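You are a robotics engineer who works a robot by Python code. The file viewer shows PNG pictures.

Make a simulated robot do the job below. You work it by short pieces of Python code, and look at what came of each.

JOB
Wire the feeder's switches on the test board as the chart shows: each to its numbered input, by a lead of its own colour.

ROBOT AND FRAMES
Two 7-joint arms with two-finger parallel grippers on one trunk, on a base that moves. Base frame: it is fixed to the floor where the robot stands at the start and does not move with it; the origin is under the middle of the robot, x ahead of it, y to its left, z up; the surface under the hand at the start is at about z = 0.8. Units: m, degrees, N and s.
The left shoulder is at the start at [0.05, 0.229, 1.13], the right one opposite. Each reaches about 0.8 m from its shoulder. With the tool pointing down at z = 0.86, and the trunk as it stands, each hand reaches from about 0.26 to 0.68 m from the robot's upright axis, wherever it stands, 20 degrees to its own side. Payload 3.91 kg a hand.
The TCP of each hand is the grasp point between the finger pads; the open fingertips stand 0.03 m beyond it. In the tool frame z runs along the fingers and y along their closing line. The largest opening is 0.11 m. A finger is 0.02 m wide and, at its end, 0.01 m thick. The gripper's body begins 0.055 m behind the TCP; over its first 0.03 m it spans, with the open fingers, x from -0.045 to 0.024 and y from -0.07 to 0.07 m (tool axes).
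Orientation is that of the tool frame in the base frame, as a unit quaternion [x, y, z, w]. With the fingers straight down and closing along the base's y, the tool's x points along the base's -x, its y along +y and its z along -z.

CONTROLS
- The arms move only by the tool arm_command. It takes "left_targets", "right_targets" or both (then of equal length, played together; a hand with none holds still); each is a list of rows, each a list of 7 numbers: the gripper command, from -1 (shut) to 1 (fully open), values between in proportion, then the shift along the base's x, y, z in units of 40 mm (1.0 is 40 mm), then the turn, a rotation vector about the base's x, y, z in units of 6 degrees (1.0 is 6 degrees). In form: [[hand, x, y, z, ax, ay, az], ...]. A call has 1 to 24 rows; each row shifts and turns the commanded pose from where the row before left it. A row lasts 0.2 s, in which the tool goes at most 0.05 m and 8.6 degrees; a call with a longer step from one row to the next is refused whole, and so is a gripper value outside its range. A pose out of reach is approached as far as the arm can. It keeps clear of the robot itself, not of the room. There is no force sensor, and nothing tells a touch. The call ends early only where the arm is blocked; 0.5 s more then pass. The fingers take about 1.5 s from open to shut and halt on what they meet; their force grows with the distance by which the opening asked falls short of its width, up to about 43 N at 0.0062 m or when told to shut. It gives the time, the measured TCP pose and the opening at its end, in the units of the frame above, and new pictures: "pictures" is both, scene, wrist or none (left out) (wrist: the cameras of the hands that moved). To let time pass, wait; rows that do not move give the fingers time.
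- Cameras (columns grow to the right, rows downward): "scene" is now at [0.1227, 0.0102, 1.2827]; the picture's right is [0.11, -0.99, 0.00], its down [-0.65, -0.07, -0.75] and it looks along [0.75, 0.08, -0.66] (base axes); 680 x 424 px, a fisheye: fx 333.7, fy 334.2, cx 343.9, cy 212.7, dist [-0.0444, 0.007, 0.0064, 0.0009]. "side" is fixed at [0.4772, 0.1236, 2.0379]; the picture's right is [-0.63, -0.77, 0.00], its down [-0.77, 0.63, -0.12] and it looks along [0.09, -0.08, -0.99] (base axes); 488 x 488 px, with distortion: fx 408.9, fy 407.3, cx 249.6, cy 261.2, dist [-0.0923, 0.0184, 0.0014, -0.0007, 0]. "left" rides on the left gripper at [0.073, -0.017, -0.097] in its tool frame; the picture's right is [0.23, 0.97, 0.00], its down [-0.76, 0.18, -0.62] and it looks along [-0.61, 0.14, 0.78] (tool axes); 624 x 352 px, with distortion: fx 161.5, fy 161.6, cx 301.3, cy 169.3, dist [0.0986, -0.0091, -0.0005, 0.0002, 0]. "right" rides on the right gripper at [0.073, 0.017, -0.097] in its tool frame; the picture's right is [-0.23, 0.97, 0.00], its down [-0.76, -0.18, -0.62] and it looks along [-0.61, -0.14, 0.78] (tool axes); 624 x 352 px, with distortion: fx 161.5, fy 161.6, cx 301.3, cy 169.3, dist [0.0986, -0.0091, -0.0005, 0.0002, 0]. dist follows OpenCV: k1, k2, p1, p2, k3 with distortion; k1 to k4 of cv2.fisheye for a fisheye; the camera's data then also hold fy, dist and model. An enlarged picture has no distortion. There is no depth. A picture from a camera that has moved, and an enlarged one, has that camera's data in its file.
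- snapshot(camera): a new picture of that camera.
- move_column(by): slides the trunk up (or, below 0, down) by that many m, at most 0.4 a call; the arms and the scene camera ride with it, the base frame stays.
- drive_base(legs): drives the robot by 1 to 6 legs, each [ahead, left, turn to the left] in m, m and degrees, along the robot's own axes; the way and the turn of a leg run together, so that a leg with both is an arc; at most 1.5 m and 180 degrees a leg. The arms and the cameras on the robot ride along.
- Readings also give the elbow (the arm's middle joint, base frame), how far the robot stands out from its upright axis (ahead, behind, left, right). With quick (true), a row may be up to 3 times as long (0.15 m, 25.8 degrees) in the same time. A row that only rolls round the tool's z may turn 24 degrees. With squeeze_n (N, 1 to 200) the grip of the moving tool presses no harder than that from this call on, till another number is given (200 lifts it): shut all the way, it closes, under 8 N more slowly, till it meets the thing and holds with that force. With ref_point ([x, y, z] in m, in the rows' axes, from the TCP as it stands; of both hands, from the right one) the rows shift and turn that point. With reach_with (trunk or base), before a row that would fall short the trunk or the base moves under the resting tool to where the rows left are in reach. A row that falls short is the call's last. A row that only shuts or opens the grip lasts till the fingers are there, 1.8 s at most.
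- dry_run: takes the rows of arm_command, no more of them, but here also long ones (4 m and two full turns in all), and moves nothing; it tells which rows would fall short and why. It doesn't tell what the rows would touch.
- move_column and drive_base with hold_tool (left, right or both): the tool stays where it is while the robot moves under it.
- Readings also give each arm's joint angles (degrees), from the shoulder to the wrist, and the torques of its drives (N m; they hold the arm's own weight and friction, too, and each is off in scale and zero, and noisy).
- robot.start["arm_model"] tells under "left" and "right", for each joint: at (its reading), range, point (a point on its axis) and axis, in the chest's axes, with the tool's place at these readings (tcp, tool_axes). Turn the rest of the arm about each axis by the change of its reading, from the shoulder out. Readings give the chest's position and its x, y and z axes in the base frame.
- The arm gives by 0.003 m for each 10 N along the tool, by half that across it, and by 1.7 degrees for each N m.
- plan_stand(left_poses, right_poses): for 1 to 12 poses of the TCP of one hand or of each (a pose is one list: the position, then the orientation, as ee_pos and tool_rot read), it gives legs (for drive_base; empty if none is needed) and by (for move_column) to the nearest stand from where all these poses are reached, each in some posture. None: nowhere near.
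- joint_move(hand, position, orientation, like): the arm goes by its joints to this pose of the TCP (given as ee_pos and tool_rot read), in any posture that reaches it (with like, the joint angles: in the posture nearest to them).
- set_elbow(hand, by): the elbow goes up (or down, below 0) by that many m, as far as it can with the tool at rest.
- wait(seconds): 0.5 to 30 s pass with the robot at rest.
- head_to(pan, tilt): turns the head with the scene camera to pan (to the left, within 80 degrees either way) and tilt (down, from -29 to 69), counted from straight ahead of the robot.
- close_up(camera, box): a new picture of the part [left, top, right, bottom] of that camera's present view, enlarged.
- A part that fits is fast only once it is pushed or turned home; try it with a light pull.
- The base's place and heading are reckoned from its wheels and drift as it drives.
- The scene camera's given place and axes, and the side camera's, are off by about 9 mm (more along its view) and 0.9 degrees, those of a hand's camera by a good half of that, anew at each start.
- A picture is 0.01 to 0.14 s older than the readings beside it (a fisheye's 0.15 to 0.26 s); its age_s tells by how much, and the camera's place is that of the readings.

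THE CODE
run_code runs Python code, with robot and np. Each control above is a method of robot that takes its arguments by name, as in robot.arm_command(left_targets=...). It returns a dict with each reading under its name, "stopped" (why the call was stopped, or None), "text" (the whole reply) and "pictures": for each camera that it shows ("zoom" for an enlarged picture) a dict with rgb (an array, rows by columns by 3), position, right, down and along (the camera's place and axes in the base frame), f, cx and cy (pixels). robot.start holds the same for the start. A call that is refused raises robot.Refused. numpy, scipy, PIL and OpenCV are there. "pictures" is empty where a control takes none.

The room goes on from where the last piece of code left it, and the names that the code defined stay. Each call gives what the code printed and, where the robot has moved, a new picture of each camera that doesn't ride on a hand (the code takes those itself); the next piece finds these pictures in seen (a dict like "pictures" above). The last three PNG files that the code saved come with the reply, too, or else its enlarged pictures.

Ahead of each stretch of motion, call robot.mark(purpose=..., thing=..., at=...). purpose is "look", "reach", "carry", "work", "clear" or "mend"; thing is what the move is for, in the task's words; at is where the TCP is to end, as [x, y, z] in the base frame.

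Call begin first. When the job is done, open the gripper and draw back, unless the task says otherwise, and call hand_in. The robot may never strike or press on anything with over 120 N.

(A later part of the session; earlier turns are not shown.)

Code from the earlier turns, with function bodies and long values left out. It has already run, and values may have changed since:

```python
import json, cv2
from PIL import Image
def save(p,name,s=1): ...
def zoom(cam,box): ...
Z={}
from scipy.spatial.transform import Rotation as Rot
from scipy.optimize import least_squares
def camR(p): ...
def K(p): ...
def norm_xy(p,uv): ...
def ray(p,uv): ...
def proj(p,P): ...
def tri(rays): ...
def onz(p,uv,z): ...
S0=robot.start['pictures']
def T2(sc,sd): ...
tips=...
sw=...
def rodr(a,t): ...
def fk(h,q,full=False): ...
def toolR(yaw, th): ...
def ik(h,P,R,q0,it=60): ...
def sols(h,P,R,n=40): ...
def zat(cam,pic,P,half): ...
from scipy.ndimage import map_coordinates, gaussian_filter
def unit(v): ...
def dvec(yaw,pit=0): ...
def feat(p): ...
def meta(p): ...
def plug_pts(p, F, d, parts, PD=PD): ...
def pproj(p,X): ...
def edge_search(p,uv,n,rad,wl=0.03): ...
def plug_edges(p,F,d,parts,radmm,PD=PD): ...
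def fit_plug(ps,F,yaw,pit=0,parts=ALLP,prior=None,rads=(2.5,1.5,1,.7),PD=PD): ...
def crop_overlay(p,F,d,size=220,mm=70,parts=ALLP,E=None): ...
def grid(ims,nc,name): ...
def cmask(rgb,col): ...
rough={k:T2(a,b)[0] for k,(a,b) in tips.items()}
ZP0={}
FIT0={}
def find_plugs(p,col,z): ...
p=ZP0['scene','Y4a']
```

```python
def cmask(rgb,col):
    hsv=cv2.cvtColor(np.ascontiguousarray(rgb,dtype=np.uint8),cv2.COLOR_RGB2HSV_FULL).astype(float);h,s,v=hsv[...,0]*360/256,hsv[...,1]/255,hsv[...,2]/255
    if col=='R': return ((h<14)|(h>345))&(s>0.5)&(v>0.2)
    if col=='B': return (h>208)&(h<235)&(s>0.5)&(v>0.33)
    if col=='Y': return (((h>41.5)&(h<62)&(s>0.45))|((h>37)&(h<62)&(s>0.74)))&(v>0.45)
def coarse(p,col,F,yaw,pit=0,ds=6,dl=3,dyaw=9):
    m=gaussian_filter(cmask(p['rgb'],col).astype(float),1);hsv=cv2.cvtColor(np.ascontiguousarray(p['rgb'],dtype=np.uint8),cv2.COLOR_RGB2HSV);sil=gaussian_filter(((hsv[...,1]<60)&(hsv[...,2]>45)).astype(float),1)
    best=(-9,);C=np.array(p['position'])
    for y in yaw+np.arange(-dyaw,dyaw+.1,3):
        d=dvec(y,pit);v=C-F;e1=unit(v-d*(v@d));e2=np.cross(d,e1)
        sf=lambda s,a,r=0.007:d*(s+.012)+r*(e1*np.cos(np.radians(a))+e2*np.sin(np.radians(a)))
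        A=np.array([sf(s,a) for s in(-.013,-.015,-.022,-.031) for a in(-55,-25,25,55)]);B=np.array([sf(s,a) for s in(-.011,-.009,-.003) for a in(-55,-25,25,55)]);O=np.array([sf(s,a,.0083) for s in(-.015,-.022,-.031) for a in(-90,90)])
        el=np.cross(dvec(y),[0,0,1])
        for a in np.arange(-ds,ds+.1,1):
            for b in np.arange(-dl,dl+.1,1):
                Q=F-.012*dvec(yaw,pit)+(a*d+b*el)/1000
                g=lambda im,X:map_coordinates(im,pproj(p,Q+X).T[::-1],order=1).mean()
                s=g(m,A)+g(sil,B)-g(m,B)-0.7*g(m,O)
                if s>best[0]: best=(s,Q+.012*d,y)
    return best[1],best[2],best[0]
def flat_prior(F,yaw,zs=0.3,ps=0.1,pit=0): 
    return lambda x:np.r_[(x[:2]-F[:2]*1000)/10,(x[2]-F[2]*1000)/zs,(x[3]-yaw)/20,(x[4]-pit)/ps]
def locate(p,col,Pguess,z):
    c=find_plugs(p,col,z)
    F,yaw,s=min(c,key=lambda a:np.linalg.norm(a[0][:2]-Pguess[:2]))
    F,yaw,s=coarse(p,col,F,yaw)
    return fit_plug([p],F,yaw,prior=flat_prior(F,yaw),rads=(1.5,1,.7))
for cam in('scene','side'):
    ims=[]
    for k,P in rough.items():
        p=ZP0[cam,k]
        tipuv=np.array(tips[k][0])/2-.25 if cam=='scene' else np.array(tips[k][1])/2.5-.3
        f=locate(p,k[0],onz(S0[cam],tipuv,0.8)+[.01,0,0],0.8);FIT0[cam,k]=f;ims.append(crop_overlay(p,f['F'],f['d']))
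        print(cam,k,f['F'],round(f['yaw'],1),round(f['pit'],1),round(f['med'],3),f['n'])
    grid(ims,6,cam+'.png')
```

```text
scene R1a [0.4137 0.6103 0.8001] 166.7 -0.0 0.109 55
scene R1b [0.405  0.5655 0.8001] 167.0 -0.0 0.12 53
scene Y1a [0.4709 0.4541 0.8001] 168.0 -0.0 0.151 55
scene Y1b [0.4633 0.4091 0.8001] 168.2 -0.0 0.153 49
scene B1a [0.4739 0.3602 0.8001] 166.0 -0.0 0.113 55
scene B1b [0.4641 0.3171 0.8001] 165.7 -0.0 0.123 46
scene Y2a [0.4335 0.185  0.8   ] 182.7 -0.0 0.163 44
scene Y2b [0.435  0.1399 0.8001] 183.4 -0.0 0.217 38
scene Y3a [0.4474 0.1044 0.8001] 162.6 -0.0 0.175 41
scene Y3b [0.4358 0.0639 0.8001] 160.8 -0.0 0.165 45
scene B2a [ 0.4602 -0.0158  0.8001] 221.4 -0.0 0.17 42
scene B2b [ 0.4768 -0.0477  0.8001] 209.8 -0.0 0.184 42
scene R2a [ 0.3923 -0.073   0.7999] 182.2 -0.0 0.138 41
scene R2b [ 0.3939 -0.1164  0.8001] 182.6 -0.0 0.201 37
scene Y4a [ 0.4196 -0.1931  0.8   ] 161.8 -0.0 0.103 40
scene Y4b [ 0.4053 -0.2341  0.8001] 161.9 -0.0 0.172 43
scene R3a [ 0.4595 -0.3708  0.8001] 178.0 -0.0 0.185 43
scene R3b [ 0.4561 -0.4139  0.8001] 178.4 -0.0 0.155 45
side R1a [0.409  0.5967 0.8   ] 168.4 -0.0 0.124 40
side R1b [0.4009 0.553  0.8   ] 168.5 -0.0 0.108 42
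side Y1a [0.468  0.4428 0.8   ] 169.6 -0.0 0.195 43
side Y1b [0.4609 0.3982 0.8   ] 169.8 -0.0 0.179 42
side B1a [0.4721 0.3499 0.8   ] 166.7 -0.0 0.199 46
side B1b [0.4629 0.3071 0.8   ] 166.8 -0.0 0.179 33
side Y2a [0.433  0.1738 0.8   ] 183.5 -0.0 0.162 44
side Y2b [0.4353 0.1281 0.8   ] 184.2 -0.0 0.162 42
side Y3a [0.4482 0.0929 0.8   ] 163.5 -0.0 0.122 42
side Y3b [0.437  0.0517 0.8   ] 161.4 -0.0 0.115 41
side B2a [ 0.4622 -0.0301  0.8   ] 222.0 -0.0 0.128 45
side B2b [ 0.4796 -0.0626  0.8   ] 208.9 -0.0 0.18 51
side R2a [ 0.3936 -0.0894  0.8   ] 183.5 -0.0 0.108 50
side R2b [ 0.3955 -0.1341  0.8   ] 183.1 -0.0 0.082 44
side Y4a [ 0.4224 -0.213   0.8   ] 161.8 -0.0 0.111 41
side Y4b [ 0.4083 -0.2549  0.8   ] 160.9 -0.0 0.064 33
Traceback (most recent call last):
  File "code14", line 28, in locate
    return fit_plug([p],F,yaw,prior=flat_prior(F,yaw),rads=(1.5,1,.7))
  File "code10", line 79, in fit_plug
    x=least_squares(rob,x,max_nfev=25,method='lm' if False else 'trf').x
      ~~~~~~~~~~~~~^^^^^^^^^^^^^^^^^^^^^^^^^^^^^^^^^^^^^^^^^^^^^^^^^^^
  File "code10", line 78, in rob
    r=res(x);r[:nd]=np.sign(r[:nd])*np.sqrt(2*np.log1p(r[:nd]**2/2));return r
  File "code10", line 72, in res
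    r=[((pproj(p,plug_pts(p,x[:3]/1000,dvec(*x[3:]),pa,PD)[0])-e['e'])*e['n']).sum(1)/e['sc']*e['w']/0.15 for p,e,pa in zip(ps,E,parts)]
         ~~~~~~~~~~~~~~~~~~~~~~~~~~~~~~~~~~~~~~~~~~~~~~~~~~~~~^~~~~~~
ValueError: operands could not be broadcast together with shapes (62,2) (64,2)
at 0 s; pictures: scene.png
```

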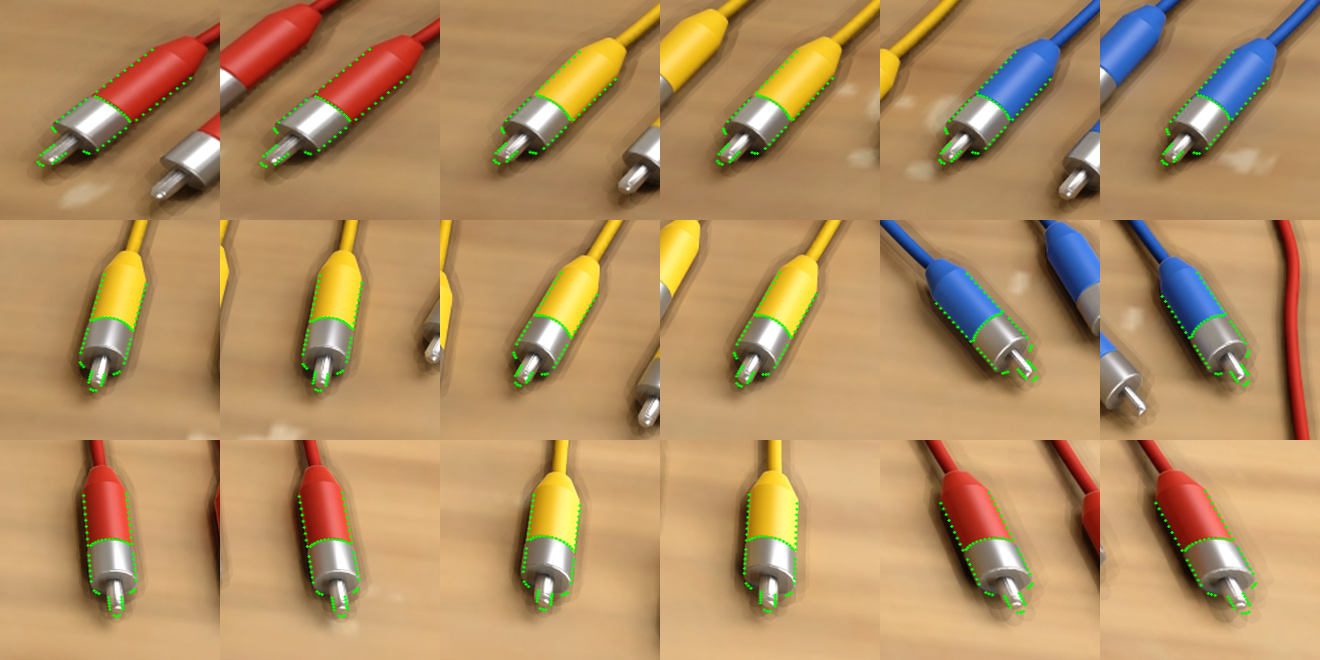

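```python
def plug_pts(p,F,d,parts,PD=PD):
    C=np.array(p['position']);v=C-F;vp=v-d*(v@d);D=np.linalg.norm(vp);e1=vp/D;e2=np.cross(d,e1)
    X=[];T=[];N=[];tags=[]
    def sil(ss,r,tag):
        c=r/D
        for sg in(-1,1):
            n=e1*c+sg*e2*np.sqrt(1-c*c);X.append(F+ss[:,None]*d+r*n);T.append(np.tile(d,(len(ss),1)));N.append(np.tile(n,(len(ss),1)));tags.extend([tag]*len(ss))
    def ring(s,rr,angs,tag):
        a=np.radians(np.array(angs,float))[:,None];X.append(F+s*d+rr*(e1*np.cos(a)+e2*np.sin(a)));T.append(-e1*np.sin(a)+e2*np.cos(a));N.append(np.tile(d,(len(a),1)));tags.extend([tag]*len(a))
    r=PD['r']
    if 'body' in parts: sil(np.linspace(-PD['Lb']+.002,-PD['Lc']-.002,9),r,'body')
    if 'collar' in parts: sil(np.linspace(-PD['Lc']+.0015,-.0015,6),r,'collar')
    if 'pin' in parts: sil(np.linspace(.004,.0075,5),PD['rp'],'pin')
    if 'ring' in parts: ring(-PD['Lc'],r,np.linspace(-60,60,13),'ring')
    if 'front' in parts: ring(0,r,[112,120,128,135,-112,-120,-128,-135] if v@d>0 else [30,40,50,60,-30,-40,-50,-60],'front')
    if 'tip' in parts:
        A=F+d*(PD['Lp']-PD['rp']);w=unit(C-A);n=unit(d-w*(d@w));a=np.radians([-25.,0,25])[:,None];m=n*np.cos(a)+np.cross(w,n)*np.sin(a)
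        X.append(A+PD['rp']*m);T.append(np.cross(w,m));N.append(m);tags.extend(['tip']*3)
    return np.vstack(X),np.vstack(T),np.vstack(N),tags
for k in('R3a','R3b'):
    FIT0['side',k]=locate(ZP0['side',k],k[0],onz(S0['side'],np.array(tips[k][1])/2.5-.3,0.8)+[.01,0,0],0.8)
hand_tips={'left':{'R1a':(848,242),'R1b':(825,231),'Y1a':(730,258),'Y1b':(706,249),'B1a':(674,250),'B1b':(650,237),'Y2a':(566,195),'Y2b':(533,188),'Y3a':(506,192),'Y3b':(476,174),'B2a':(408,178),'B2b':(383,184),'R2a':(340,94),'R2b':(294,83),'Y4a':(220,88),'Y4b':(156,54),'R3a':(8,74)},
'right':{'Y1a':(1218,38),'Y1b':(1160,48),'B1a':(1083,82),'B1b':(1032,87),'Y2a':(888,100),'Y2b':(840,117),'Y3a':(803,141),'Y3b':(768,141),'B2a':(695,186),'B2b':(673,203),'R2a':(649,136),'R2b':(613,148),'Y4a':(562,186),'Y4b':(528,183),'R3a':(454,246),'R3b':(425,250)}}
for cam in hand_tips:
    ims=[]
    for k,uv in hand_tips[cam].items():
        Pt=onz(S0[cam],np.array(uv)/2-.25,0.8);p=zat(cam,S0[cam],Pt+[.025,0,0],22);ZP0[cam,k]=p
        try: f=locate(p,k[0],Pt+[.01,0,0],0.8)
        except Exception as e: print(cam,k,'fail',e);continue
        FIT0[cam,k]=f;ims.append(crop_overlay(p,f['F'],f['d']))
        print(cam,k,f['F'],round(f['yaw'],1),round(f['med'],3),f['n'])
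    grid(ims,6,cam+'.png')
```

```text
left R1a [0.4044 0.5957 0.8   ] 168.4 0.106 49
left R1b [0.3965 0.552  0.8   ] 168.5 0.14 46
left Y1a [0.4645 0.4425 0.8   ] 169.3 0.127 44
left Y1b [0.4578 0.3981 0.8   ] 169.3 0.181 44
left B1a [0.4696 0.35   0.8001] 166.8 0.184 46
left B1b [0.4606 0.3065 0.8001] 167.0 0.194 46
left Y2a [0.4325 0.1737 0.8   ] 184.6 0.107 47
left Y2b [0.435  0.1282 0.8   ] 185.5 0.146 53
left Y3a [0.4482 0.0937 0.8001] 164.3 0.217 43
left Y3b [0.437  0.0513 0.8001] 163.0 0.114 44
left B2a [ 0.4635 -0.0285  0.8001] 221.7 0.15 43
left B2b [ 0.4816 -0.061   0.8   ] 211.3 0.197 44
left R2a [ 0.3959 -0.0882  0.8   ] 185.0 0.093 48
left R2b [ 0.3985 -0.1328  0.8   ] 185.0 0.1 43
left Y4a [ 0.426  -0.2105  0.8001] 163.0 0.103 49
left Y4b [ 0.4122 -0.2533  0.8001] 162.4 0.117 54
left R3a [ 0.4704 -0.3939  0.8001] 180.3 0.141 44
right Y1a [0.4726 0.4445 0.8001] 167.9 0.091 49
right Y1b [0.4657 0.4006 0.8001] 168.4 0.113 52
right B1a [0.4772 0.3532 0.8   ] 166.2 0.085 45
right B1b [0.468  0.3105 0.8002] 166.3 0.09 54
right Y2a [0.44   0.1805 0.8   ] 182.9 0.134 46
right Y2b [0.4421 0.136  0.8   ] 183.6 0.153 46
right Y3a [0.4549 0.1008 0.8001] 163.1 0.123 46
right Y3b [0.4439 0.0605 0.8001] 161.6 0.114 45
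right B2a [ 0.4697 -0.018   0.8001] 222.6 0.157 44
right B2b [ 0.4862 -0.0493  0.8001] 208.6 0.194 43
right R2a [ 0.4029 -0.0754  0.7999] 182.3 0.211 48
right R2b [ 0.4053 -0.1188  0.8001] 182.8 0.134 51
right Y4a [ 0.4321 -0.195   0.8   ] 161.5 0.081 45
right Y4b [ 0.4184 -0.2366  0.8001] 161.5 0.116 38
right R3a [ 0.475  -0.3738  0.8   ] 177.4 0.211 37
right R3b [ 0.4723 -0.4171  0.8   ] 177.2 0.187 37
at 0 s; pictures: left.png, right.png
```

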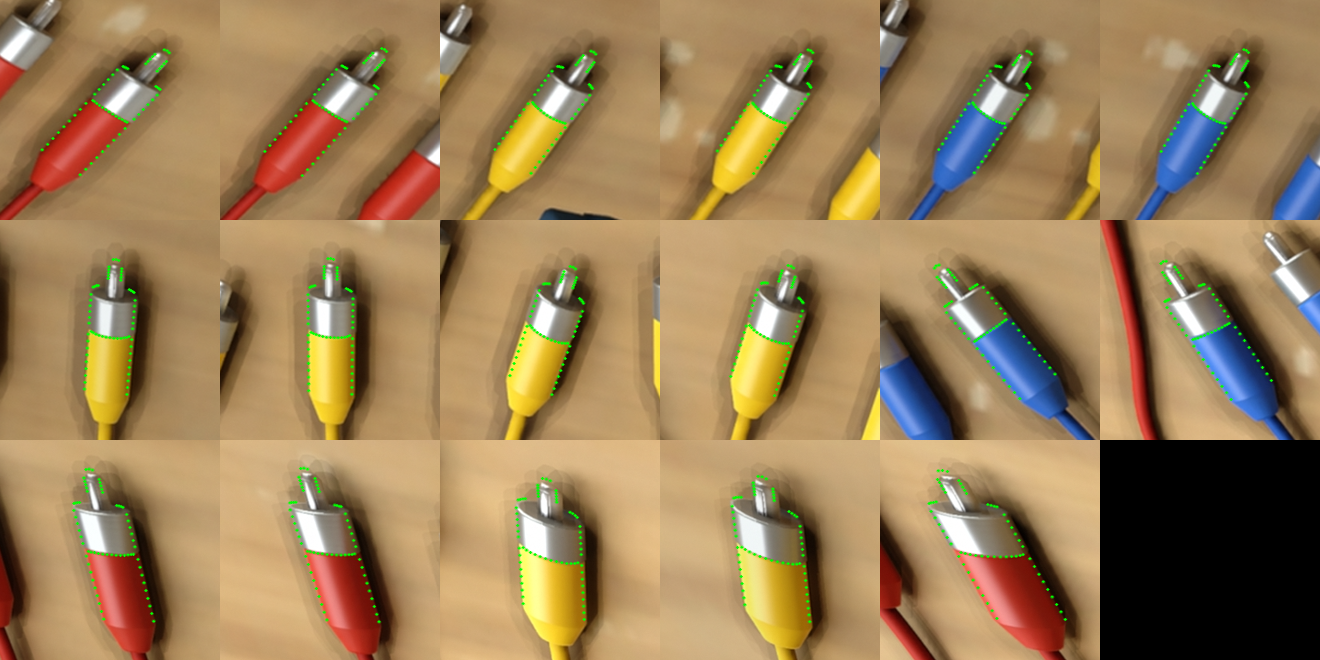

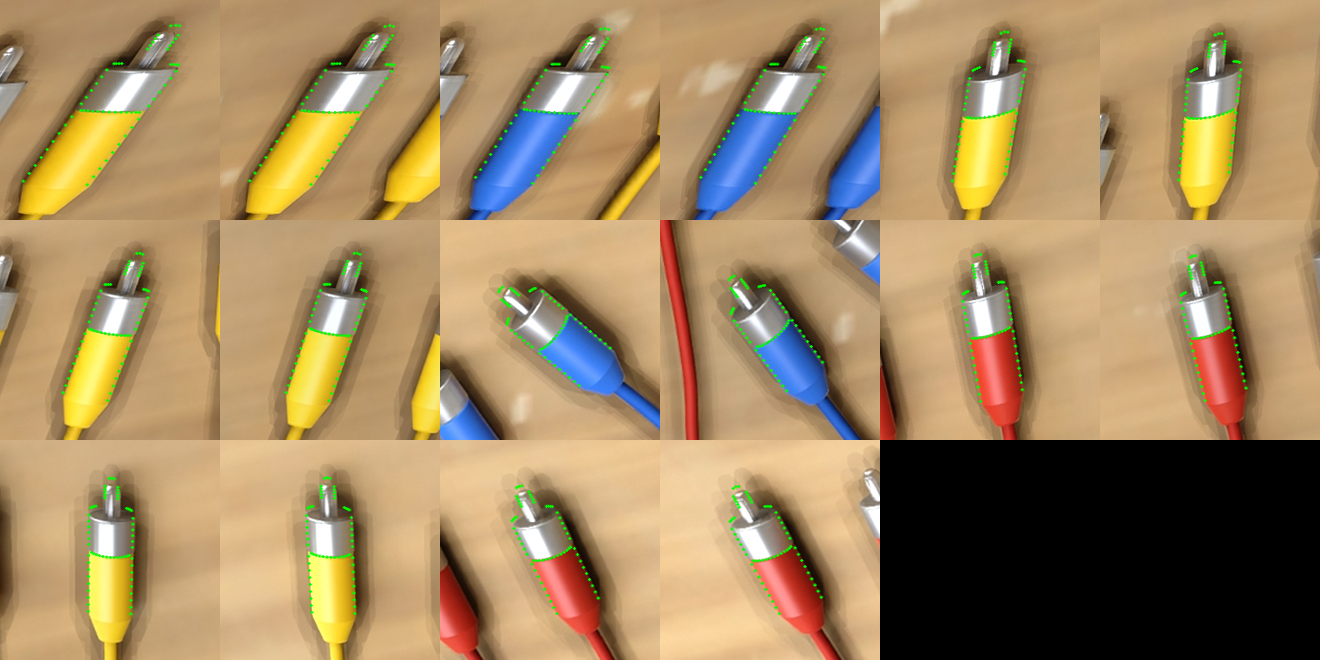

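```python
SOCK0={str(i+1):np.array([0.902,0.239-0.03675*i,0.8405-0.0007*i]) for i in range(9)}
for k,(p,a,q,b) in sw.items(): SOCK0[k]=tri([ray(p,a),ray(q,np.array(b)/1.5)])[0]
SOCK0['LOAD']=np.array([0.902,0.496,0.845])
def rectify(p,C,half=0.025,res=0.0002):
    g=np.arange(-half,half+1e-9,res);Y,Zz=np.meshgrid(-g,-g)
    X=np.c_[np.full(Y.size,C[0]),C[1]+Y.ravel(),C[2]+Zz.ravel()];uv=pproj(p,X).astype(np.float32)
    return cv2.remap(np.ascontiguousarray(p['rgb'],dtype=np.uint8),uv[:,0].reshape(Y.shape),uv[:,1].reshape(Y.shape),cv2.INTER_CUBIC)
def fit_socket(p,C,search=0.016,R=0.012,angs=None):
    res=0.0002;half=search+0.018;im=rectify(p,C,half,res);a=gaussian_filter(im.min(2).astype(float),1);n=a.shape[0];c0=(n-1)/2
    la=np.log(a+15)
    k=int(0.0145/res);yy,xx=np.mgrid[-k:k+1,-k:k+1];rr=np.hypot(xx,yy)*res
    t=np.zeros(rr.shape,np.float32);t[(rr>.0045)&(rr<R-.0007)]=1;t[rr>.0142]=0.35
    sc=cv2.matchTemplate(la.astype(np.float32),t,cv2.TM_CCOEFF_NORMED)
    g=(np.arange(sc.shape[0])+k-c0)*res;sc[np.hypot(*np.meshgrid(g,g))>search]=-1
    j,i=np.unravel_index(sc.argmax(),sc.shape);c=np.array([i+k,j+k],float);score=sc.max()
    an=np.radians(np.arange(0,360,6.) if angs is None else angs);u=np.c_[np.cos(an),-np.sin(an)];Rr=R/res
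    for rad in(8,5):
        t=np.arange(-rad,rad+.1,.25)+Rr;S=c+t[None,:,None]*u[:,None,:]
        pr=map_coordinates(a,[S[...,1],S[...,0]],order=1);gd=pr[:,:-12]-pr[:,12:];tt=t[6:-6]
        w=np.clip(gd-0.6*gd.max(1,keepdims=True),0,None)+1e-9;re=(w*tt).sum(1)/w.sum(1);st=gd.max(1);ok=st>0.3*np.percentile(st,80)
        E=c+re[:,None]*u
        s=least_squares(lambda x:np.r_[(np.linalg.norm(E[ok]-x[:2],axis=1)-x[2]),(x[2]-R/res)*0.3],np.r_[c,Rr],loss='cauchy',f_scale=.7);c=s.x[:2];Rr=s.x[2]
    r=np.abs(np.linalg.norm(E-c,axis=1)-Rr)*res*1000
    P=np.array([C[0],C[1]-(c[0]-c0)*res,C[2]-(c[1]-c0)*res])
    ov=im.copy();cv2.circle(ov,tuple(np.round(c*16).astype(int)),int(Rr*16),(0,255,0),1,cv2.LINE_AA,4);cv2.circle(ov,tuple(np.round(c*16).astype(int)),24,(0,255,0),-1,cv2.LINE_AA,4)
    return dict(P=P,R=Rr*res,score=score,inl=float((ok&(r<.3)).mean()),med=float(np.median(r)),ov=cv2.resize(ov,(200,200),interpolation=cv2.INTER_AREA),E=np.c_[np.full(len(E),C[0]),C[1]-(E[:,0]-c0)*res,C[2]-(E[:,1]-c0)*res],ok=ok&(r<.4))
SF0={}
for cam,half,keys in(('scene',28,[k for k in SOCK0 if k not in('LOAD','HOME')]),('side',25,list(SOCK0)),('right',22,['LOAD','HOME','SIDE'])):
    ims=[]
    for k in keys:
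        p=zat(cam,S0[cam],SOCK0[k],half);ZP0[cam,k]=p
        C=SOCK0[k].copy();C[0]=0.902
        f=fit_socket(p,C,search=0.017 if cam!='right' else 0.03);SF0[cam,k]=f;ims.append(f['ov']);print(cam,k,f['P'],round(f['R']*1000,2),round(f['score'],2),round(f['inl'],2),round(f['med'],2))
    grid(ims,6,cam+'.png')
```

```text
scene 1 [0.902  0.2443 0.8398] 12.15 0.69 1.0 0.04
scene 2 [0.902  0.208  0.8392] 12.16 0.69 1.0 0.03
scene 3 [0.902  0.1715 0.8385] 12.18 0.69 1.0 0.05
scene 4 [0.902  0.135  0.8379] 12.17 0.69 1.0 0.05
scene 5 [0.902  0.0985 0.8372] 12.21 0.68 1.0 0.05
scene 6 [0.902  0.0619 0.8365] 12.19 0.68 1.0 0.04
scene 7 [0.902  0.0253 0.8358] 12.21 0.68 1.0 0.05
scene 8 [ 0.902  -0.0114  0.8351] 12.21 0.68 1.0 0.05
scene 9 [ 0.902  -0.048   0.8345] 12.22 0.67 1.0 0.04
scene LASER [0.902  0.3046 0.9525] 12.19 0.68 1.0 0.04
scene SIDE [0.902  0.3716 0.8422] 12.15 0.67 1.0 0.03
scene STROKE [ 0.902  -0.1116  0.9455] 12.25 0.68 1.0 0.03
scene BRICK [ 0.902  -0.2446  0.9433] 12.25 0.5 0.62 0.05
scene MORTAR [ 0.902  -0.3676  0.9413] 12.32 0.68 1.0 0.04
scene PICK [ 0.902  -0.1767  0.8322] 12.29 0.65 1.0 0.04
scene MESH [ 0.902  -0.3099  0.8297] 12.33 0.64 1.0 0.04
side 1 [0.902  0.2341 0.8425] 12.2 0.67 0.98 0.09
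side 2 [0.902  0.1975 0.8423] 12.23 0.67 1.0 0.07
side 3 [0.902  0.1607 0.8414] 12.25 0.66 0.98 0.09
side 4 [0.902  0.1238 0.8414] 12.24 0.66 1.0 0.1
side 5 [0.902  0.087  0.8409] 12.28 0.65 0.98 0.09
side 6 [0.902  0.0502 0.8403] 12.26 0.66 0.98 0.11
side 7 [0.902  0.013  0.8393] 12.31 0.64 0.98 0.09
side 8 [ 0.902  -0.024   0.8392] 12.3 0.64 0.97 0.1
side 9 [ 0.902  -0.0609  0.8387] 12.31 0.64 1.0 0.11
side HOME [0.902  0.4289 0.958 ] 12.18 0.69 1.0 0.08
side LASER [0.902  0.2974 0.9564] 12.28 0.66 1.0 0.09
side SIDE [0.902  0.3622 0.8443] 12.23 0.65 1.0 0.07
side STROKE [ 0.902  -0.1225  0.9516] 12.4 0.64 1.0 0.11
side BRICK [ 0.902  -0.2574  0.9496] 12.48 0.63 1.0 0.12
side MORTAR [ 0.902  -0.3826  0.948 ] 12.54 0.62 1.0 0.1
side PICK [ 0.902  -0.1914  0.8364] 12.46 0.61 1.0 0.08
side MESH [ 0.902  -0.3266  0.8347] 12.49 0.61 1.0 0.08
side LOAD [0.902  0.4934 0.8466] 12.15 0.67 1.0 0.09
right LOAD [0.902  0.5016 0.8418] 12.04 0.69 1.0 0.02
right HOME [0.902  0.4369 0.9518] 12.04 0.7 1.0 0.02
right SIDE [0.902  0.3712 0.8416] 12.07 0.67 1.0 0.02
at 0 s; pictures: scene.png, side.png, right.png
```

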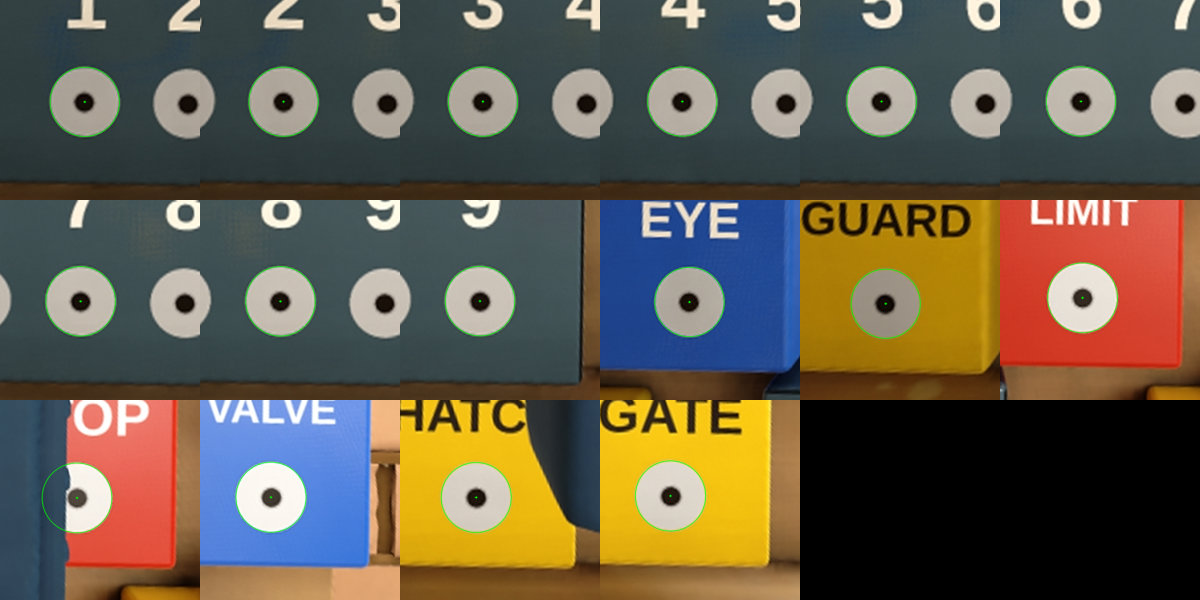

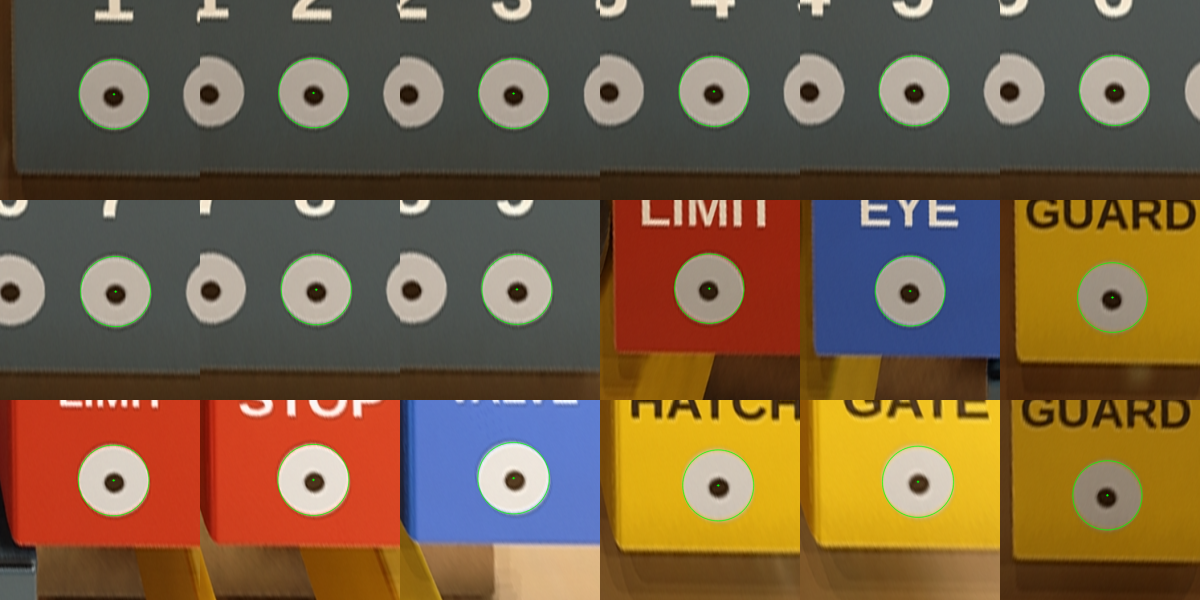

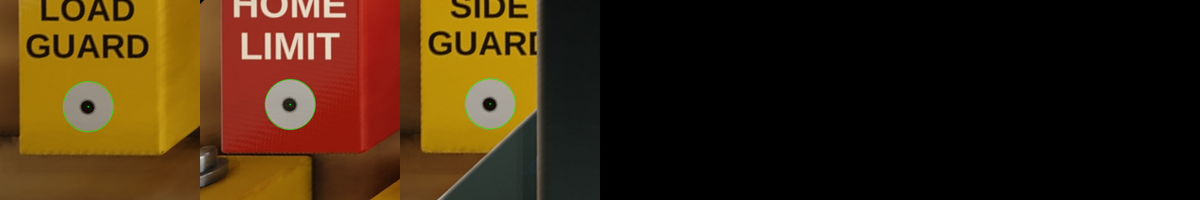

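```python
UP=('HOME','LASER','STROKE','BRICK','MORTAR');SWN=['LOAD','HOME','SIDE','LASER','STROKE','PICK','BRICK','MESH','MORTAR']
CAMS=['scene','side','left','right']
OBS=[]  # dict(cam,shot,C,R,n,key,sig)
def add_obs(cam,shot,p,P,key,sig=0.15):
    R=camR(p);C=np.array(p['position'],float);c=(P-C)@R
    OBS.append(dict(cam=cam,shot=shot,C=C,R=R,n=c[:2]/c[2],key=key,sig=sig))
for (cam,k),f in FIT0.items(): add_obs(cam,0,ZP0[cam,k],f['F']-0.012*f['d'],('p',k),0.25)
for (cam,k),f in SF0.items(): add_obs(cam,0,ZP0[cam,k],f['P'],('s',k),0.15)
PK=list(rough)
def unpack(x):
    o={};i=0
    for c in CAMS: o[c]=x[i:i+7];i+=7
    o['zt'],o['bx'],o['byaw'],o['y5'],o['pitch'],o['zl'],o['zu']=x[i:i+7];i+=7
    o['sy']=dict(zip(SWN,x[i:i+9]));i+=9
    o['pl']=dict(zip(PK,x[i:i+36].reshape(-1,2)));i+=36
    return o
def sockpos(o,k):
    y=o['sy'][k] if k in SWN else o['y5']-o['pitch']*(int(k)-5)
    return np.array([o['bx']-np.radians(o['byaw'])*(y-90),y,o['zu'] if k in UP else o['zl']])/1000
def ba_res(x):
    o=unpack(x);r=[]
    RE={c:Rot.from_rotvec(np.radians(o[c][3:6])).as_matrix() for c in CAMS}
    for b in OBS:
        t,k=b['key'];P=sockpos(o,k) if t=='s' else np.r_[o['pl'][k],o['zt']]/1000
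        e=o[b['cam']];C=b['C']+b['R']@e[:3]/1000;R=b['R']@RE[b['cam']]
        d=unit(R@np.r_[b['n']/(1+e[6]/100),1]);r.append(np.cross(P-C,d)*1000/b['sig'])
    for c in CAMS:
        s=1 if c in('scene','side') else .55
        r.append(o[c]/np.array([5*s,5*s,8*s,.52*s,.52*s,.52*s,.5]))
    return np.concatenate(r)
x0=np.r_[np.zeros(28),800,902,0,93,36,838,948,[SOCK0[k][1]*1000 for k in SWN],np.concatenate([(FIT0['side',k]['F'][:2]+[.012,0])*1000 for k in PK])]
s=least_squares(ba_res,x0,loss='soft_l1',f_scale=2);o=unpack(s.x);cov=np.linalg.inv(s.jac.T@s.jac);sd=unpack(np.sqrt(np.diag(cov)))
for c in CAMS: print(c,o[c],sd[c])
for k in('zt','bx','byaw','y5','pitch','zl','zu'): print(k,round(o[k],2),round(sd[k],2))
print({k:round(v,1) for k,v in o['sy'].items()})
r=ba_res(s.x)[:3*len(OBS)].reshape(-1,3)
for c in CAMS:
    for t in 'ps':
        v=[np.linalg.norm(r[i])*b['sig'] for i,b in enumerate(OBS) if b['cam']==c and b['key'][0]==t]
        if v: print(c,t,np.round(v,2))
BA0=o
```

```text
scene [ 1.1575 -2.383   1.9425  0.1137  0.1112 -0.8536  0.0148] [2.197  2.5453 3.7655 0.1323 0.137  0.119  0.1923]
side [ 4.5809 -0.1067 15.5363 -0.2359 -0.628  -0.3027  0.3807] [3.1575 2.9636 8.5551 0.0776 0.0635 0.1788 0.3645]
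left [ 4.5176  0.23    6.7481 -0.2602 -0.0269  0.1706  0.1783] [2.8937 2.0658 3.7267 0.1951 0.1226 0.142  0.4022]
right [-2.7478  1.4717 -6.0543  0.1712 -0.091  -0.0775  0.0143] [2.4925 1.9682 3.5482 0.121  0.1177 0.1428 0.1671]
zt 800.24 6.17
bx 897.19 6.7
byaw -0.13 0.18
y5 97.71 2.96
pitch 36.18 0.38
zl 844.13 5.97
zu 954.59 4.98
{'LOAD': np.float64(499.7), 'HOME': np.float64(434.6), 'SIDE': np.float64(369.1), 'LASER': np.float64(303.9), 'STROKE': np.float64(-108.3), 'PICK': np.float64(-173.7), 'BRICK': np.float64(-239.1), 'MESH': np.float64(-304.4), 'MORTAR': np.float64(-359.8)}
scene p [0.11 0.07 0.13 0.06 0.09 0.12 0.06 0.13 0.38 0.03 0.1  0.02 0.15 0.19 0.02 0.05 0.11 0.18]
scene s [0.03 0.08 0.01 0.03 0.02 0.03 0.01 0.07 0.03 0.03 0.03 0.04 0.06 0.09 0.01 0.01]
side p [0.1  0.02 0.11 0.09 0.18 0.35 0.1  0.09 0.37 0.78 0.17 0.17 0.24 0.27 0.22 0.36 0.31 0.29]
side s [0.1  0.05 0.11 0.09 0.09 0.12 0.13 0.07 0.08 0.02 0.03 0.09 0.12 0.06 0.1  0.08 0.01 0.06]
left p [0.08 0.06 0.07 0.07 0.12 0.13 0.07 0.1  0.52 0.31 0.07 0.24 0.03 0.13 0.1  0.2  0.16]
right p [0.13 0.1  0.11 0.11 0.12 0.05 0.54 0.22 0.17 0.26 0.11 0.14 0.12 0.2  0.13 0.1 ]
right s [0.08 0.03 0.1 ]
at 0 s; pictures: none, as the robot has not moved
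```

```python
ST=dict(robot.start)
def pose(h,st=None):
    st=st or ST; return np.array(st[h+'_ee_pos'],float),Rot.from_quat(st[h+'_tool_rot']).as_matrix()
def rows_from(P0,R0,poses,g):
    rows=[]
    for i,(P,R) in enumerate(poses):
        gi=g[i] if hasattr(g,'__len__') else g
        rows.append([float(gi)]+list(map(float,(P-P0)/0.04))+list(map(float,np.degrees(Rot.from_matrix(R@R0.T).as_rotvec())/6)));P0,R0=P,R
    return rows
TH=45
def tp(G,yaw,th=TH):
    R=toolR(yaw,th);return np.array(G,float)-0.03*R[:,2],R
def test(h,pk,sk,sg,off,show=True):
    f=FIT0['side',pk];G=f['F']-0.022*f['d']-off;y0=f['yaw'];S=sockpos(BA0,sk)-[0.022,0,0]-off
    y1=360 if sg>0 else 0
    ps=[tp(G+[0,0,.1],y0),tp(G,y0),tp(G+[0,0,.06],y0)]
    for t in np.linspace(0,1,9)[1:]:
        g=(G+[0,0,.06])*(1-t)+(S+[-.05,0,.02])*t;g[2]+=0.04*np.sin(np.pi*t);ps.append(tp(g,y0+(y1-y0)*t))
    ps.append(tp(S,0))
    r=robot.dry_run(**{h+'_targets':rows_from(*pose(h),ps,0)})
    if show: print(h,pk,sk,sg,r['text'][:700])
    return r
off=np.array([0.2,0.06,0])
r=test('left','Y1a','LOAD',-1,off);print(r.keys())
r=test('left','Y1a','LOAD',1,off)
r=test('left','Y1b','3',-1,off)
r=test('right','Y4b','MESH',-1,off)
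r=test('right','Y4b','MESH',1,off)
```

```text
left Y1a LOAD -1 every row is in reach
dict_keys(['stopped', 'text', 'every row is in reach', 'pictures'])
left Y1a LOAD 1 left hand would fall short: row 11, 12 (row 11: joint 3, 7 at its end (1 is at the shoulder); short by 0.02 m and 12.0 degrees; another posture of the arm reaches the last pose; with reach_with the robot looks for a place from which the rows are in reach)
left Y1b 3 -1 every row is in reach
right Y4b MESH -1 every row is in reach
right Y4b MESH 1 right hand would fall short: row 6, 7, 8, 9, 10, 11, 12 (row 6: joint 6, 7 at its end (1 is at the shoulder); short by 0.018 m and 9.0 degrees; another posture of the arm reaches the last pose; with reach_with the robot looks for a place from which the rows are in reach)
at 0 s; pictures: scene, side
```

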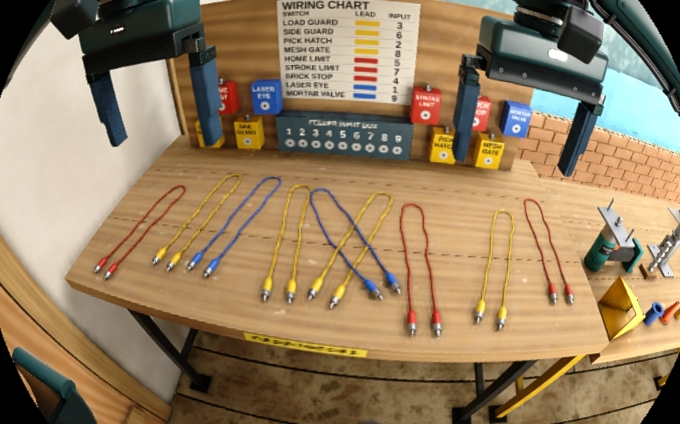

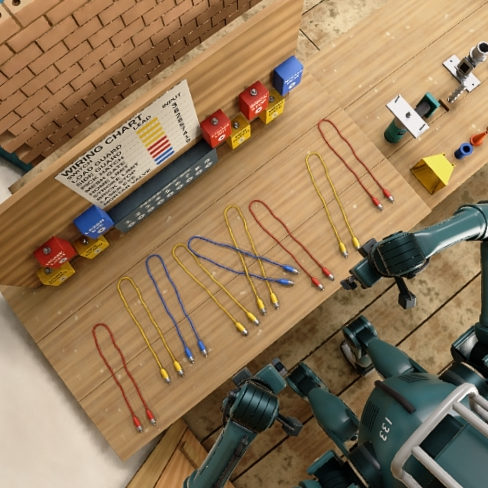

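```python
plan=[('left','Y1a','LOAD'),('left','Y1b','3'),('left','Y2a','SIDE'),('left','Y2b','6'),('right','Y4b','MESH'),('right','Y4a','8'),('right','B2b','9'),('left','Y3a','2'),('right','Y3a','PICK'),('right','B2a','MORTAR'),('right','Y3b','PICK'),('left','Y3b','2'),
('left','B1b','1'),('left','B1a','LASER'),('left','R1b','5'),('left','R1a','HOME'),('right','R2a','4'),('left','R2a','4'),('right','R2b','BRICK'),('right','R3a','7'),('right','R3b','STROKE')]
for off in (np.array([0.2,0.06,0]),np.array([0.22,0.07,0.03])):
    print(off)
    for h,a,b in plan: test(h,a,b,-1,off)
# lead lengths from an orthographic view of the table
def ortho(p,z,xr=(0.34,0.92),yr=(-0.52,0.70),res=0.001):
    xs=np.arange(xr[1],xr[0],-res);ys=np.arange(yr[1],yr[0],-res);Y,X=np.meshgrid(ys,xs)
    uv=proj(p,np.c_[X.ravel(),Y.ravel(),np.full(X.size,z)]).astype(np.float32)
    return cv2.remap(np.ascontiguousarray(p['rgb'],dtype=np.uint8),uv[:,0].reshape(X.shape),uv[:,1].reshape(X.shape),cv2.INTER_CUBIC)
def corr(p,cam,o=None):
    e=(o or BA0)[cam];q=dict(p);R=camR(p);q['position']=np.array(p['position'])+R@e[:3]/1000;R=R@Rot.from_rotvec(np.radians(e[3:6])).as_matrix()
    q['right'],q['down'],q['along']=R.T;q['_R']=R;q['f']=p['f']*(1+e[6]/100)
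    if 'fy' in p:q['fy']=p['fy']*(1+e[6]/100)
    return q
Image.fromarray(ortho(corr(S0['side'],'side'),0.795)).save('a.png')
```

```text
[0.2  0.06 0.  ]
left Y1a LOAD -1 every row is in reach
left Y1b 3 -1 every row is in reach
left Y2a SIDE -1 every row is in reach
left Y2b 6 -1 every row is in reach
right Y4b MESH -1 every row is in reach
right Y4a 8 -1 every row is in reach
right B2b 9 -1 every row is in reach
left Y3a 2 -1 every row is in reach
right Y3a PICK -1 every row is in reach
right B2a MORTAR -1 every row is in reach
right Y3b PICK -1 every row is in reach
left Y3b 2 -1 every row is in reach
left B1b 1 -1 every row is in reach
left B1a LASER -1 every row is in reach
left R1b 5 -1 left hand would fall short: row 1 (row 1: joint 3, 6 at its end (1 is at the shoulder); short by 0.088 m and 10.0 degrees; another posture of the arm reaches the last pose; with reach_with the robot looks for a place from which the rows are in reach)
left R1a HOME -1 left hand would fall short: row 1 (row 1: joint 3, 6 at its end (1 is at the shoulder); short by 0.143 m and 15.0 degrees; another posture of the arm reaches the last pose; with reach_with the robot looks for a place from which the rows are in reach)
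right R2a 4 -1 every row is in reach
left R2a 4 -1 left hand would fall short: row 1, 2, 3, 4, 5, 6, 7, 8, 9, 10, 11, 12 (row 1: the arm would meet the other arm; short by 0.152 m and 15.0 degrees; another posture of the arm reaches the last pose; with reach_with the robot looks for a place from which the rows are in reach)
right R2b BRICK -1 every row is in reach
right R3a 7 -1 every row is in reach
right R3b STROKE -1 every row is in reach
[0.22 0.07 0.03]
left Y1a LOAD -1 every row is in reach
left Y1b 3 -1 every row is in reach
left Y2a SIDE -1 every row is in reach
left Y2b 6 -1 every row is in reach
right Y4b MESH -1 every row is in reach
right Y4a 8 -1 every row is in reach
right B2b 9 -1 every row is in reach
left Y3a 2 -1 every row is in reach
right Y3a PICK -1 every row is in reach
right B2a MORTAR -1 every row is in reach
right Y3b PICK -1 every row is in reach
left Y3b 2 -1 every row is in reach
left B1b 1 -1 every row is in reach
left B1a LASER -1 every row is in reach
left R1b 5 -1 every row is in reach
left R1a HOME -1 left hand would fall short: row 1 (row 1: joint 3, 6 at its end (1 is at the shoulder); short by 0.125 m and 13.0 degrees; another posture of the arm reaches the last pose; with reach_with the robot looks for a place from which the rows are in reach)
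right R2a 4 -1 every row is in reach
left R2a 4 -1 left hand would fall short: row 1, 2, 3, 4, 5, 6, 7, 8, 9, 10, 11, 12 (row 1: the arm would meet the other arm; short by 0.149 m and 14.0 degrees; another posture of the arm reaches the last pose; with reach_with the robot looks for a place from which the rows are in reach)
right R2b BRICK -1 every row is in reach
right R3a 7 -1 every row is in reach
right R3b STROKE -1 right hand would fall short: row 2, 3 (row 2: joint 6, 7 at its end (1 is at the shoulder); short by 0.038 m and 0.0 degrees; another posture of the arm reaches the last pose; with reach_with the robot looks for a place from which the rows are in reach)
at 0 s; pictures: scene, side, a.png
```

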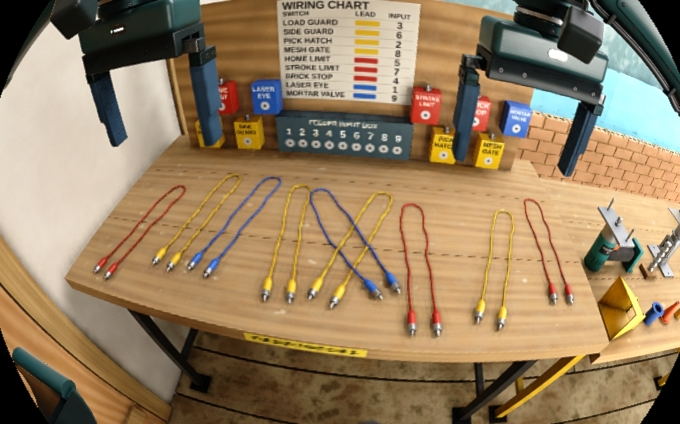

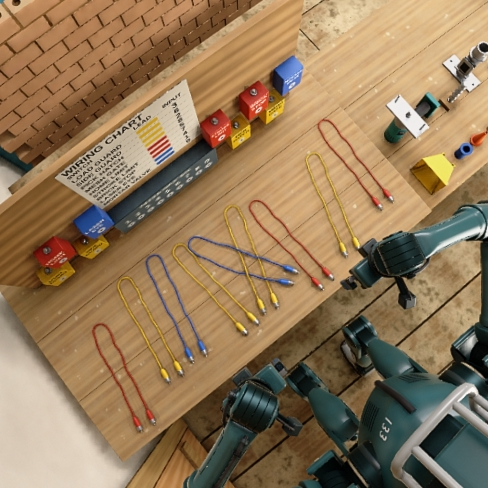

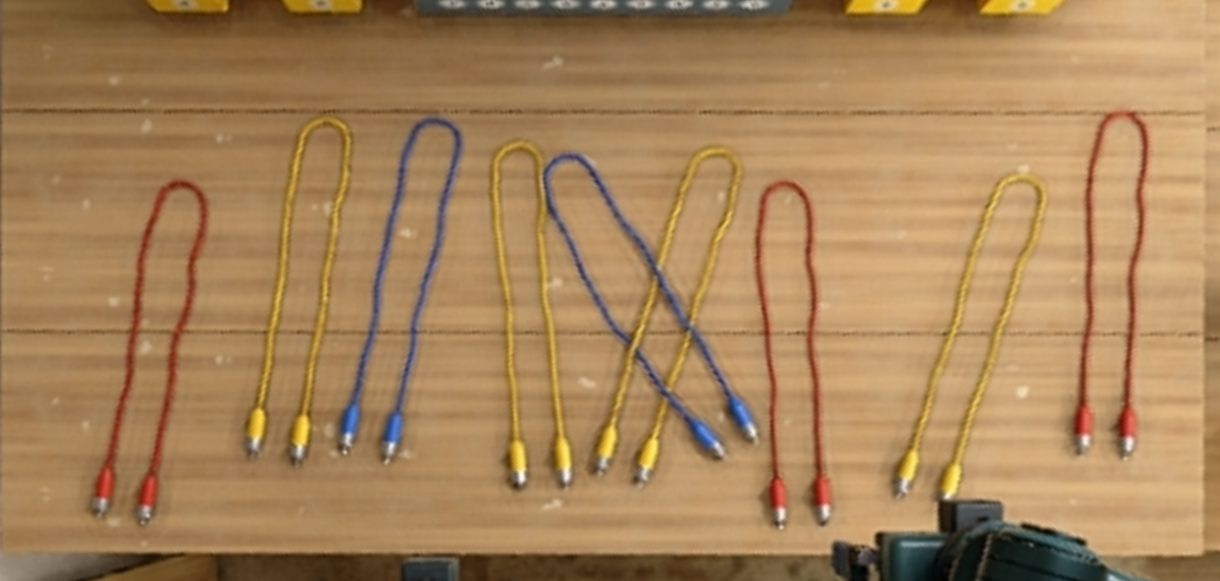

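```python
def p7(P,R): return list(map(float,P))+list(map(float,Rot.from_matrix(R).as_quat()))
def pk7(k): f=FIT0['side',k];return p7(*tp(f['F']-0.022*f['d'],f['yaw']))
def sk7(k): return p7(*tp(sockpos(BA0,k)-[.022,0,0],0))
r=robot.plan_stand(left_poses=[pk7('R1a'),pk7('Y2b'),sk7('LOAD'),sk7('6'),sk7('HOME')],right_poses=[pk7('R3b'),pk7('Y3b'),sk7('MORTAR'),sk7('4'),sk7('MESH')])
print(r['text'])
for uv in[(650,570),(600,590),(480,780),(430,640),(530,760)]:
    print(uv,[onz(corr(Z['srob'],'side'),np.array(uv)/2,z)[:2] for z in(0.7,0.75,0.8)])
```

```text
legs: [[0.225, 0.075, 0.0]]
by: -0.1
(650, 570) [array([ 0.0277, -0.112 ]), array([ 0.0446, -0.1033]), array([ 0.0616, -0.0946])]
(600, 590) [array([ 0.0438, -0.0615]), array([ 0.0602, -0.0547]), array([ 0.0765, -0.0479])]
(480, 780) [array([-0.0181,  0.145 ]), array([0.0006, 0.144 ]), array([0.0193, 0.143 ])]
(430, 640) [array([0.1115, 0.0981]), array([0.1253, 0.0989]), array([0.139 , 0.0997])]
(530, 760) [array([-0.0341,  0.0956]), array([-0.0148,  0.0965]), array([0.0045, 0.0974])]
at 0 s; pictures: scene, side
```

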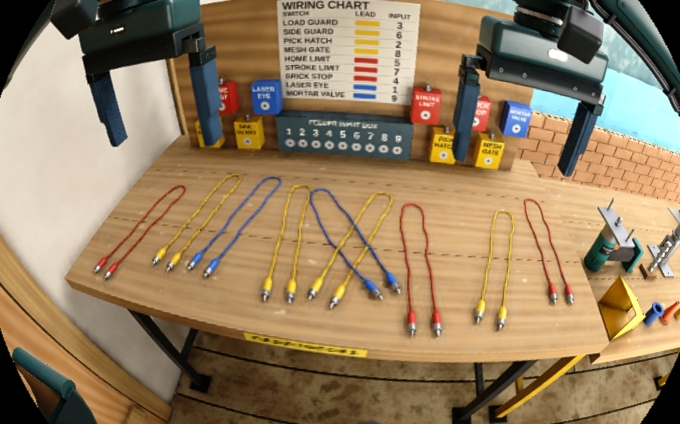

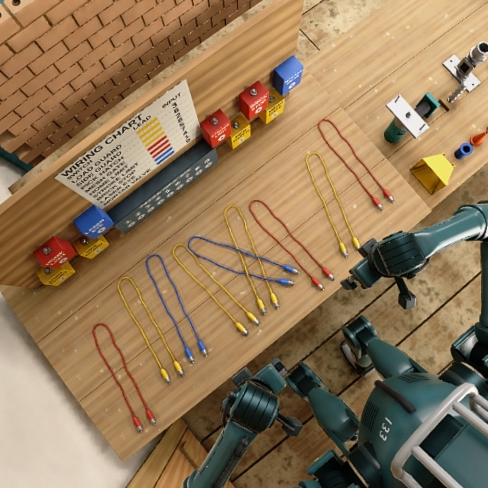

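```python
FZ={}
ims=[]
for h in('left','right'):
    P,R=pose(h)
    for sg in(-1,1):
        p=zat(h,S0[h],P+R@np.array([0,sg*0.06,0.02]),24);FZ[h,sg]=p
        im=cv2.resize(np.ascontiguousarray(p['rgb'],dtype=np.uint8),None,fx=1,fy=1)
        im=np.clip(im.astype(float)*1.5,0,255).astype(np.uint8)
        # nominal fingertip box, drawn with the camera as given
        Rm=np.array([[.23,.97,0],[-.76,.18,-.62],[-.61,.14,.78]]).T
        for x in(-.01,.01):
            for y in(.055,.065):
                for z in(.03,0.0):
                    uv=pproj(p,(P+R@np.array([x,sg*y,z]))[None])[0];cv2.circle(im,tuple(np.round(uv).astype(int)),2,(255,0,0),-1)
        ims.append(im);print(h,sg,p['f'],im.shape)
    print(h,'cam in tool',R.T@(S0[h]['position']-P),(R.T@camR(S0[h])).T)
grid(ims,2,'a.png')
```

```text
left -1 1200.6 (350, 624, 3)
left 1 1188.9 (350, 624, 3)
left cam in tool [ 0.0758 -0.0164 -0.0978] [[ 0.2296  0.9733 -0.0023]
 [-0.7599  0.1778 -0.6252]
 [-0.6081  0.1453  0.7804]]
right -1 1188.9 (350, 624, 3)
right 1 1202.5 (350, 624, 3)
right cam in tool [ 0.0732  0.0165 -0.0965] [[-0.2271  0.9739  0.0016]
 [-0.7611 -0.1764 -0.6242]
 [-0.6076 -0.143   0.7813]]
at 0 s; pictures: a.png
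```

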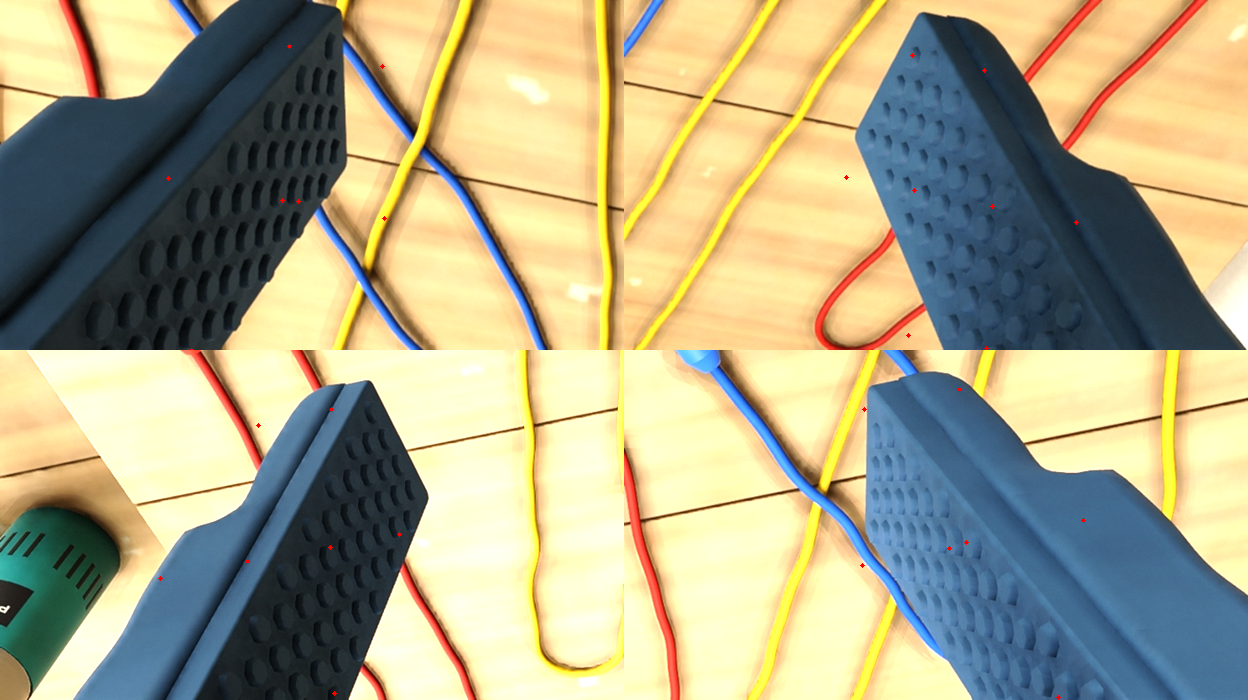

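```python
cg={('left',-1,1):(343,8),('left',-1,-1):(346,165),('left',1,1):(296,13),('left',1,-1):(231,133),('right',-1,1):(370,31),('right',-1,-1):(428,147),('right',1,1):(244,34),('right',1,-1):(242,162)}
ims=[];CZ={}
for (h,sg,sx),uv in cg.items():
    o_,d_=ray(FZ[h,sg],uv);Pq=o_+d_*0.15
    p=zat(h,S0[h],Pq,24);CZ[h,sg,sx]=p;c=np.round(pproj(p,Pq[None])[0]).astype(int)
    cr=np.clip(np.asarray(p['rgb'],float)[c[1]-25:c[1]+25,c[0]-25:c[0]+25]*2.2,0,255).astype(np.uint8)
    im=cv2.resize(cr,None,fx=6,fy=6,interpolation=cv2.INTER_CUBIC);p['_c']=c
    for t in range(0,300,30): cv2.line(im,(t,0),(t,6),(255,0,0));cv2.line(im,(0,t),(6,t),(255,0,0))
    cv2.circle(im,(153,153),2,(255,0,0),-1);ims.append(im)
grid(ims,4,'a.png')
```

```text
at 0 s; pictures: a.png
```

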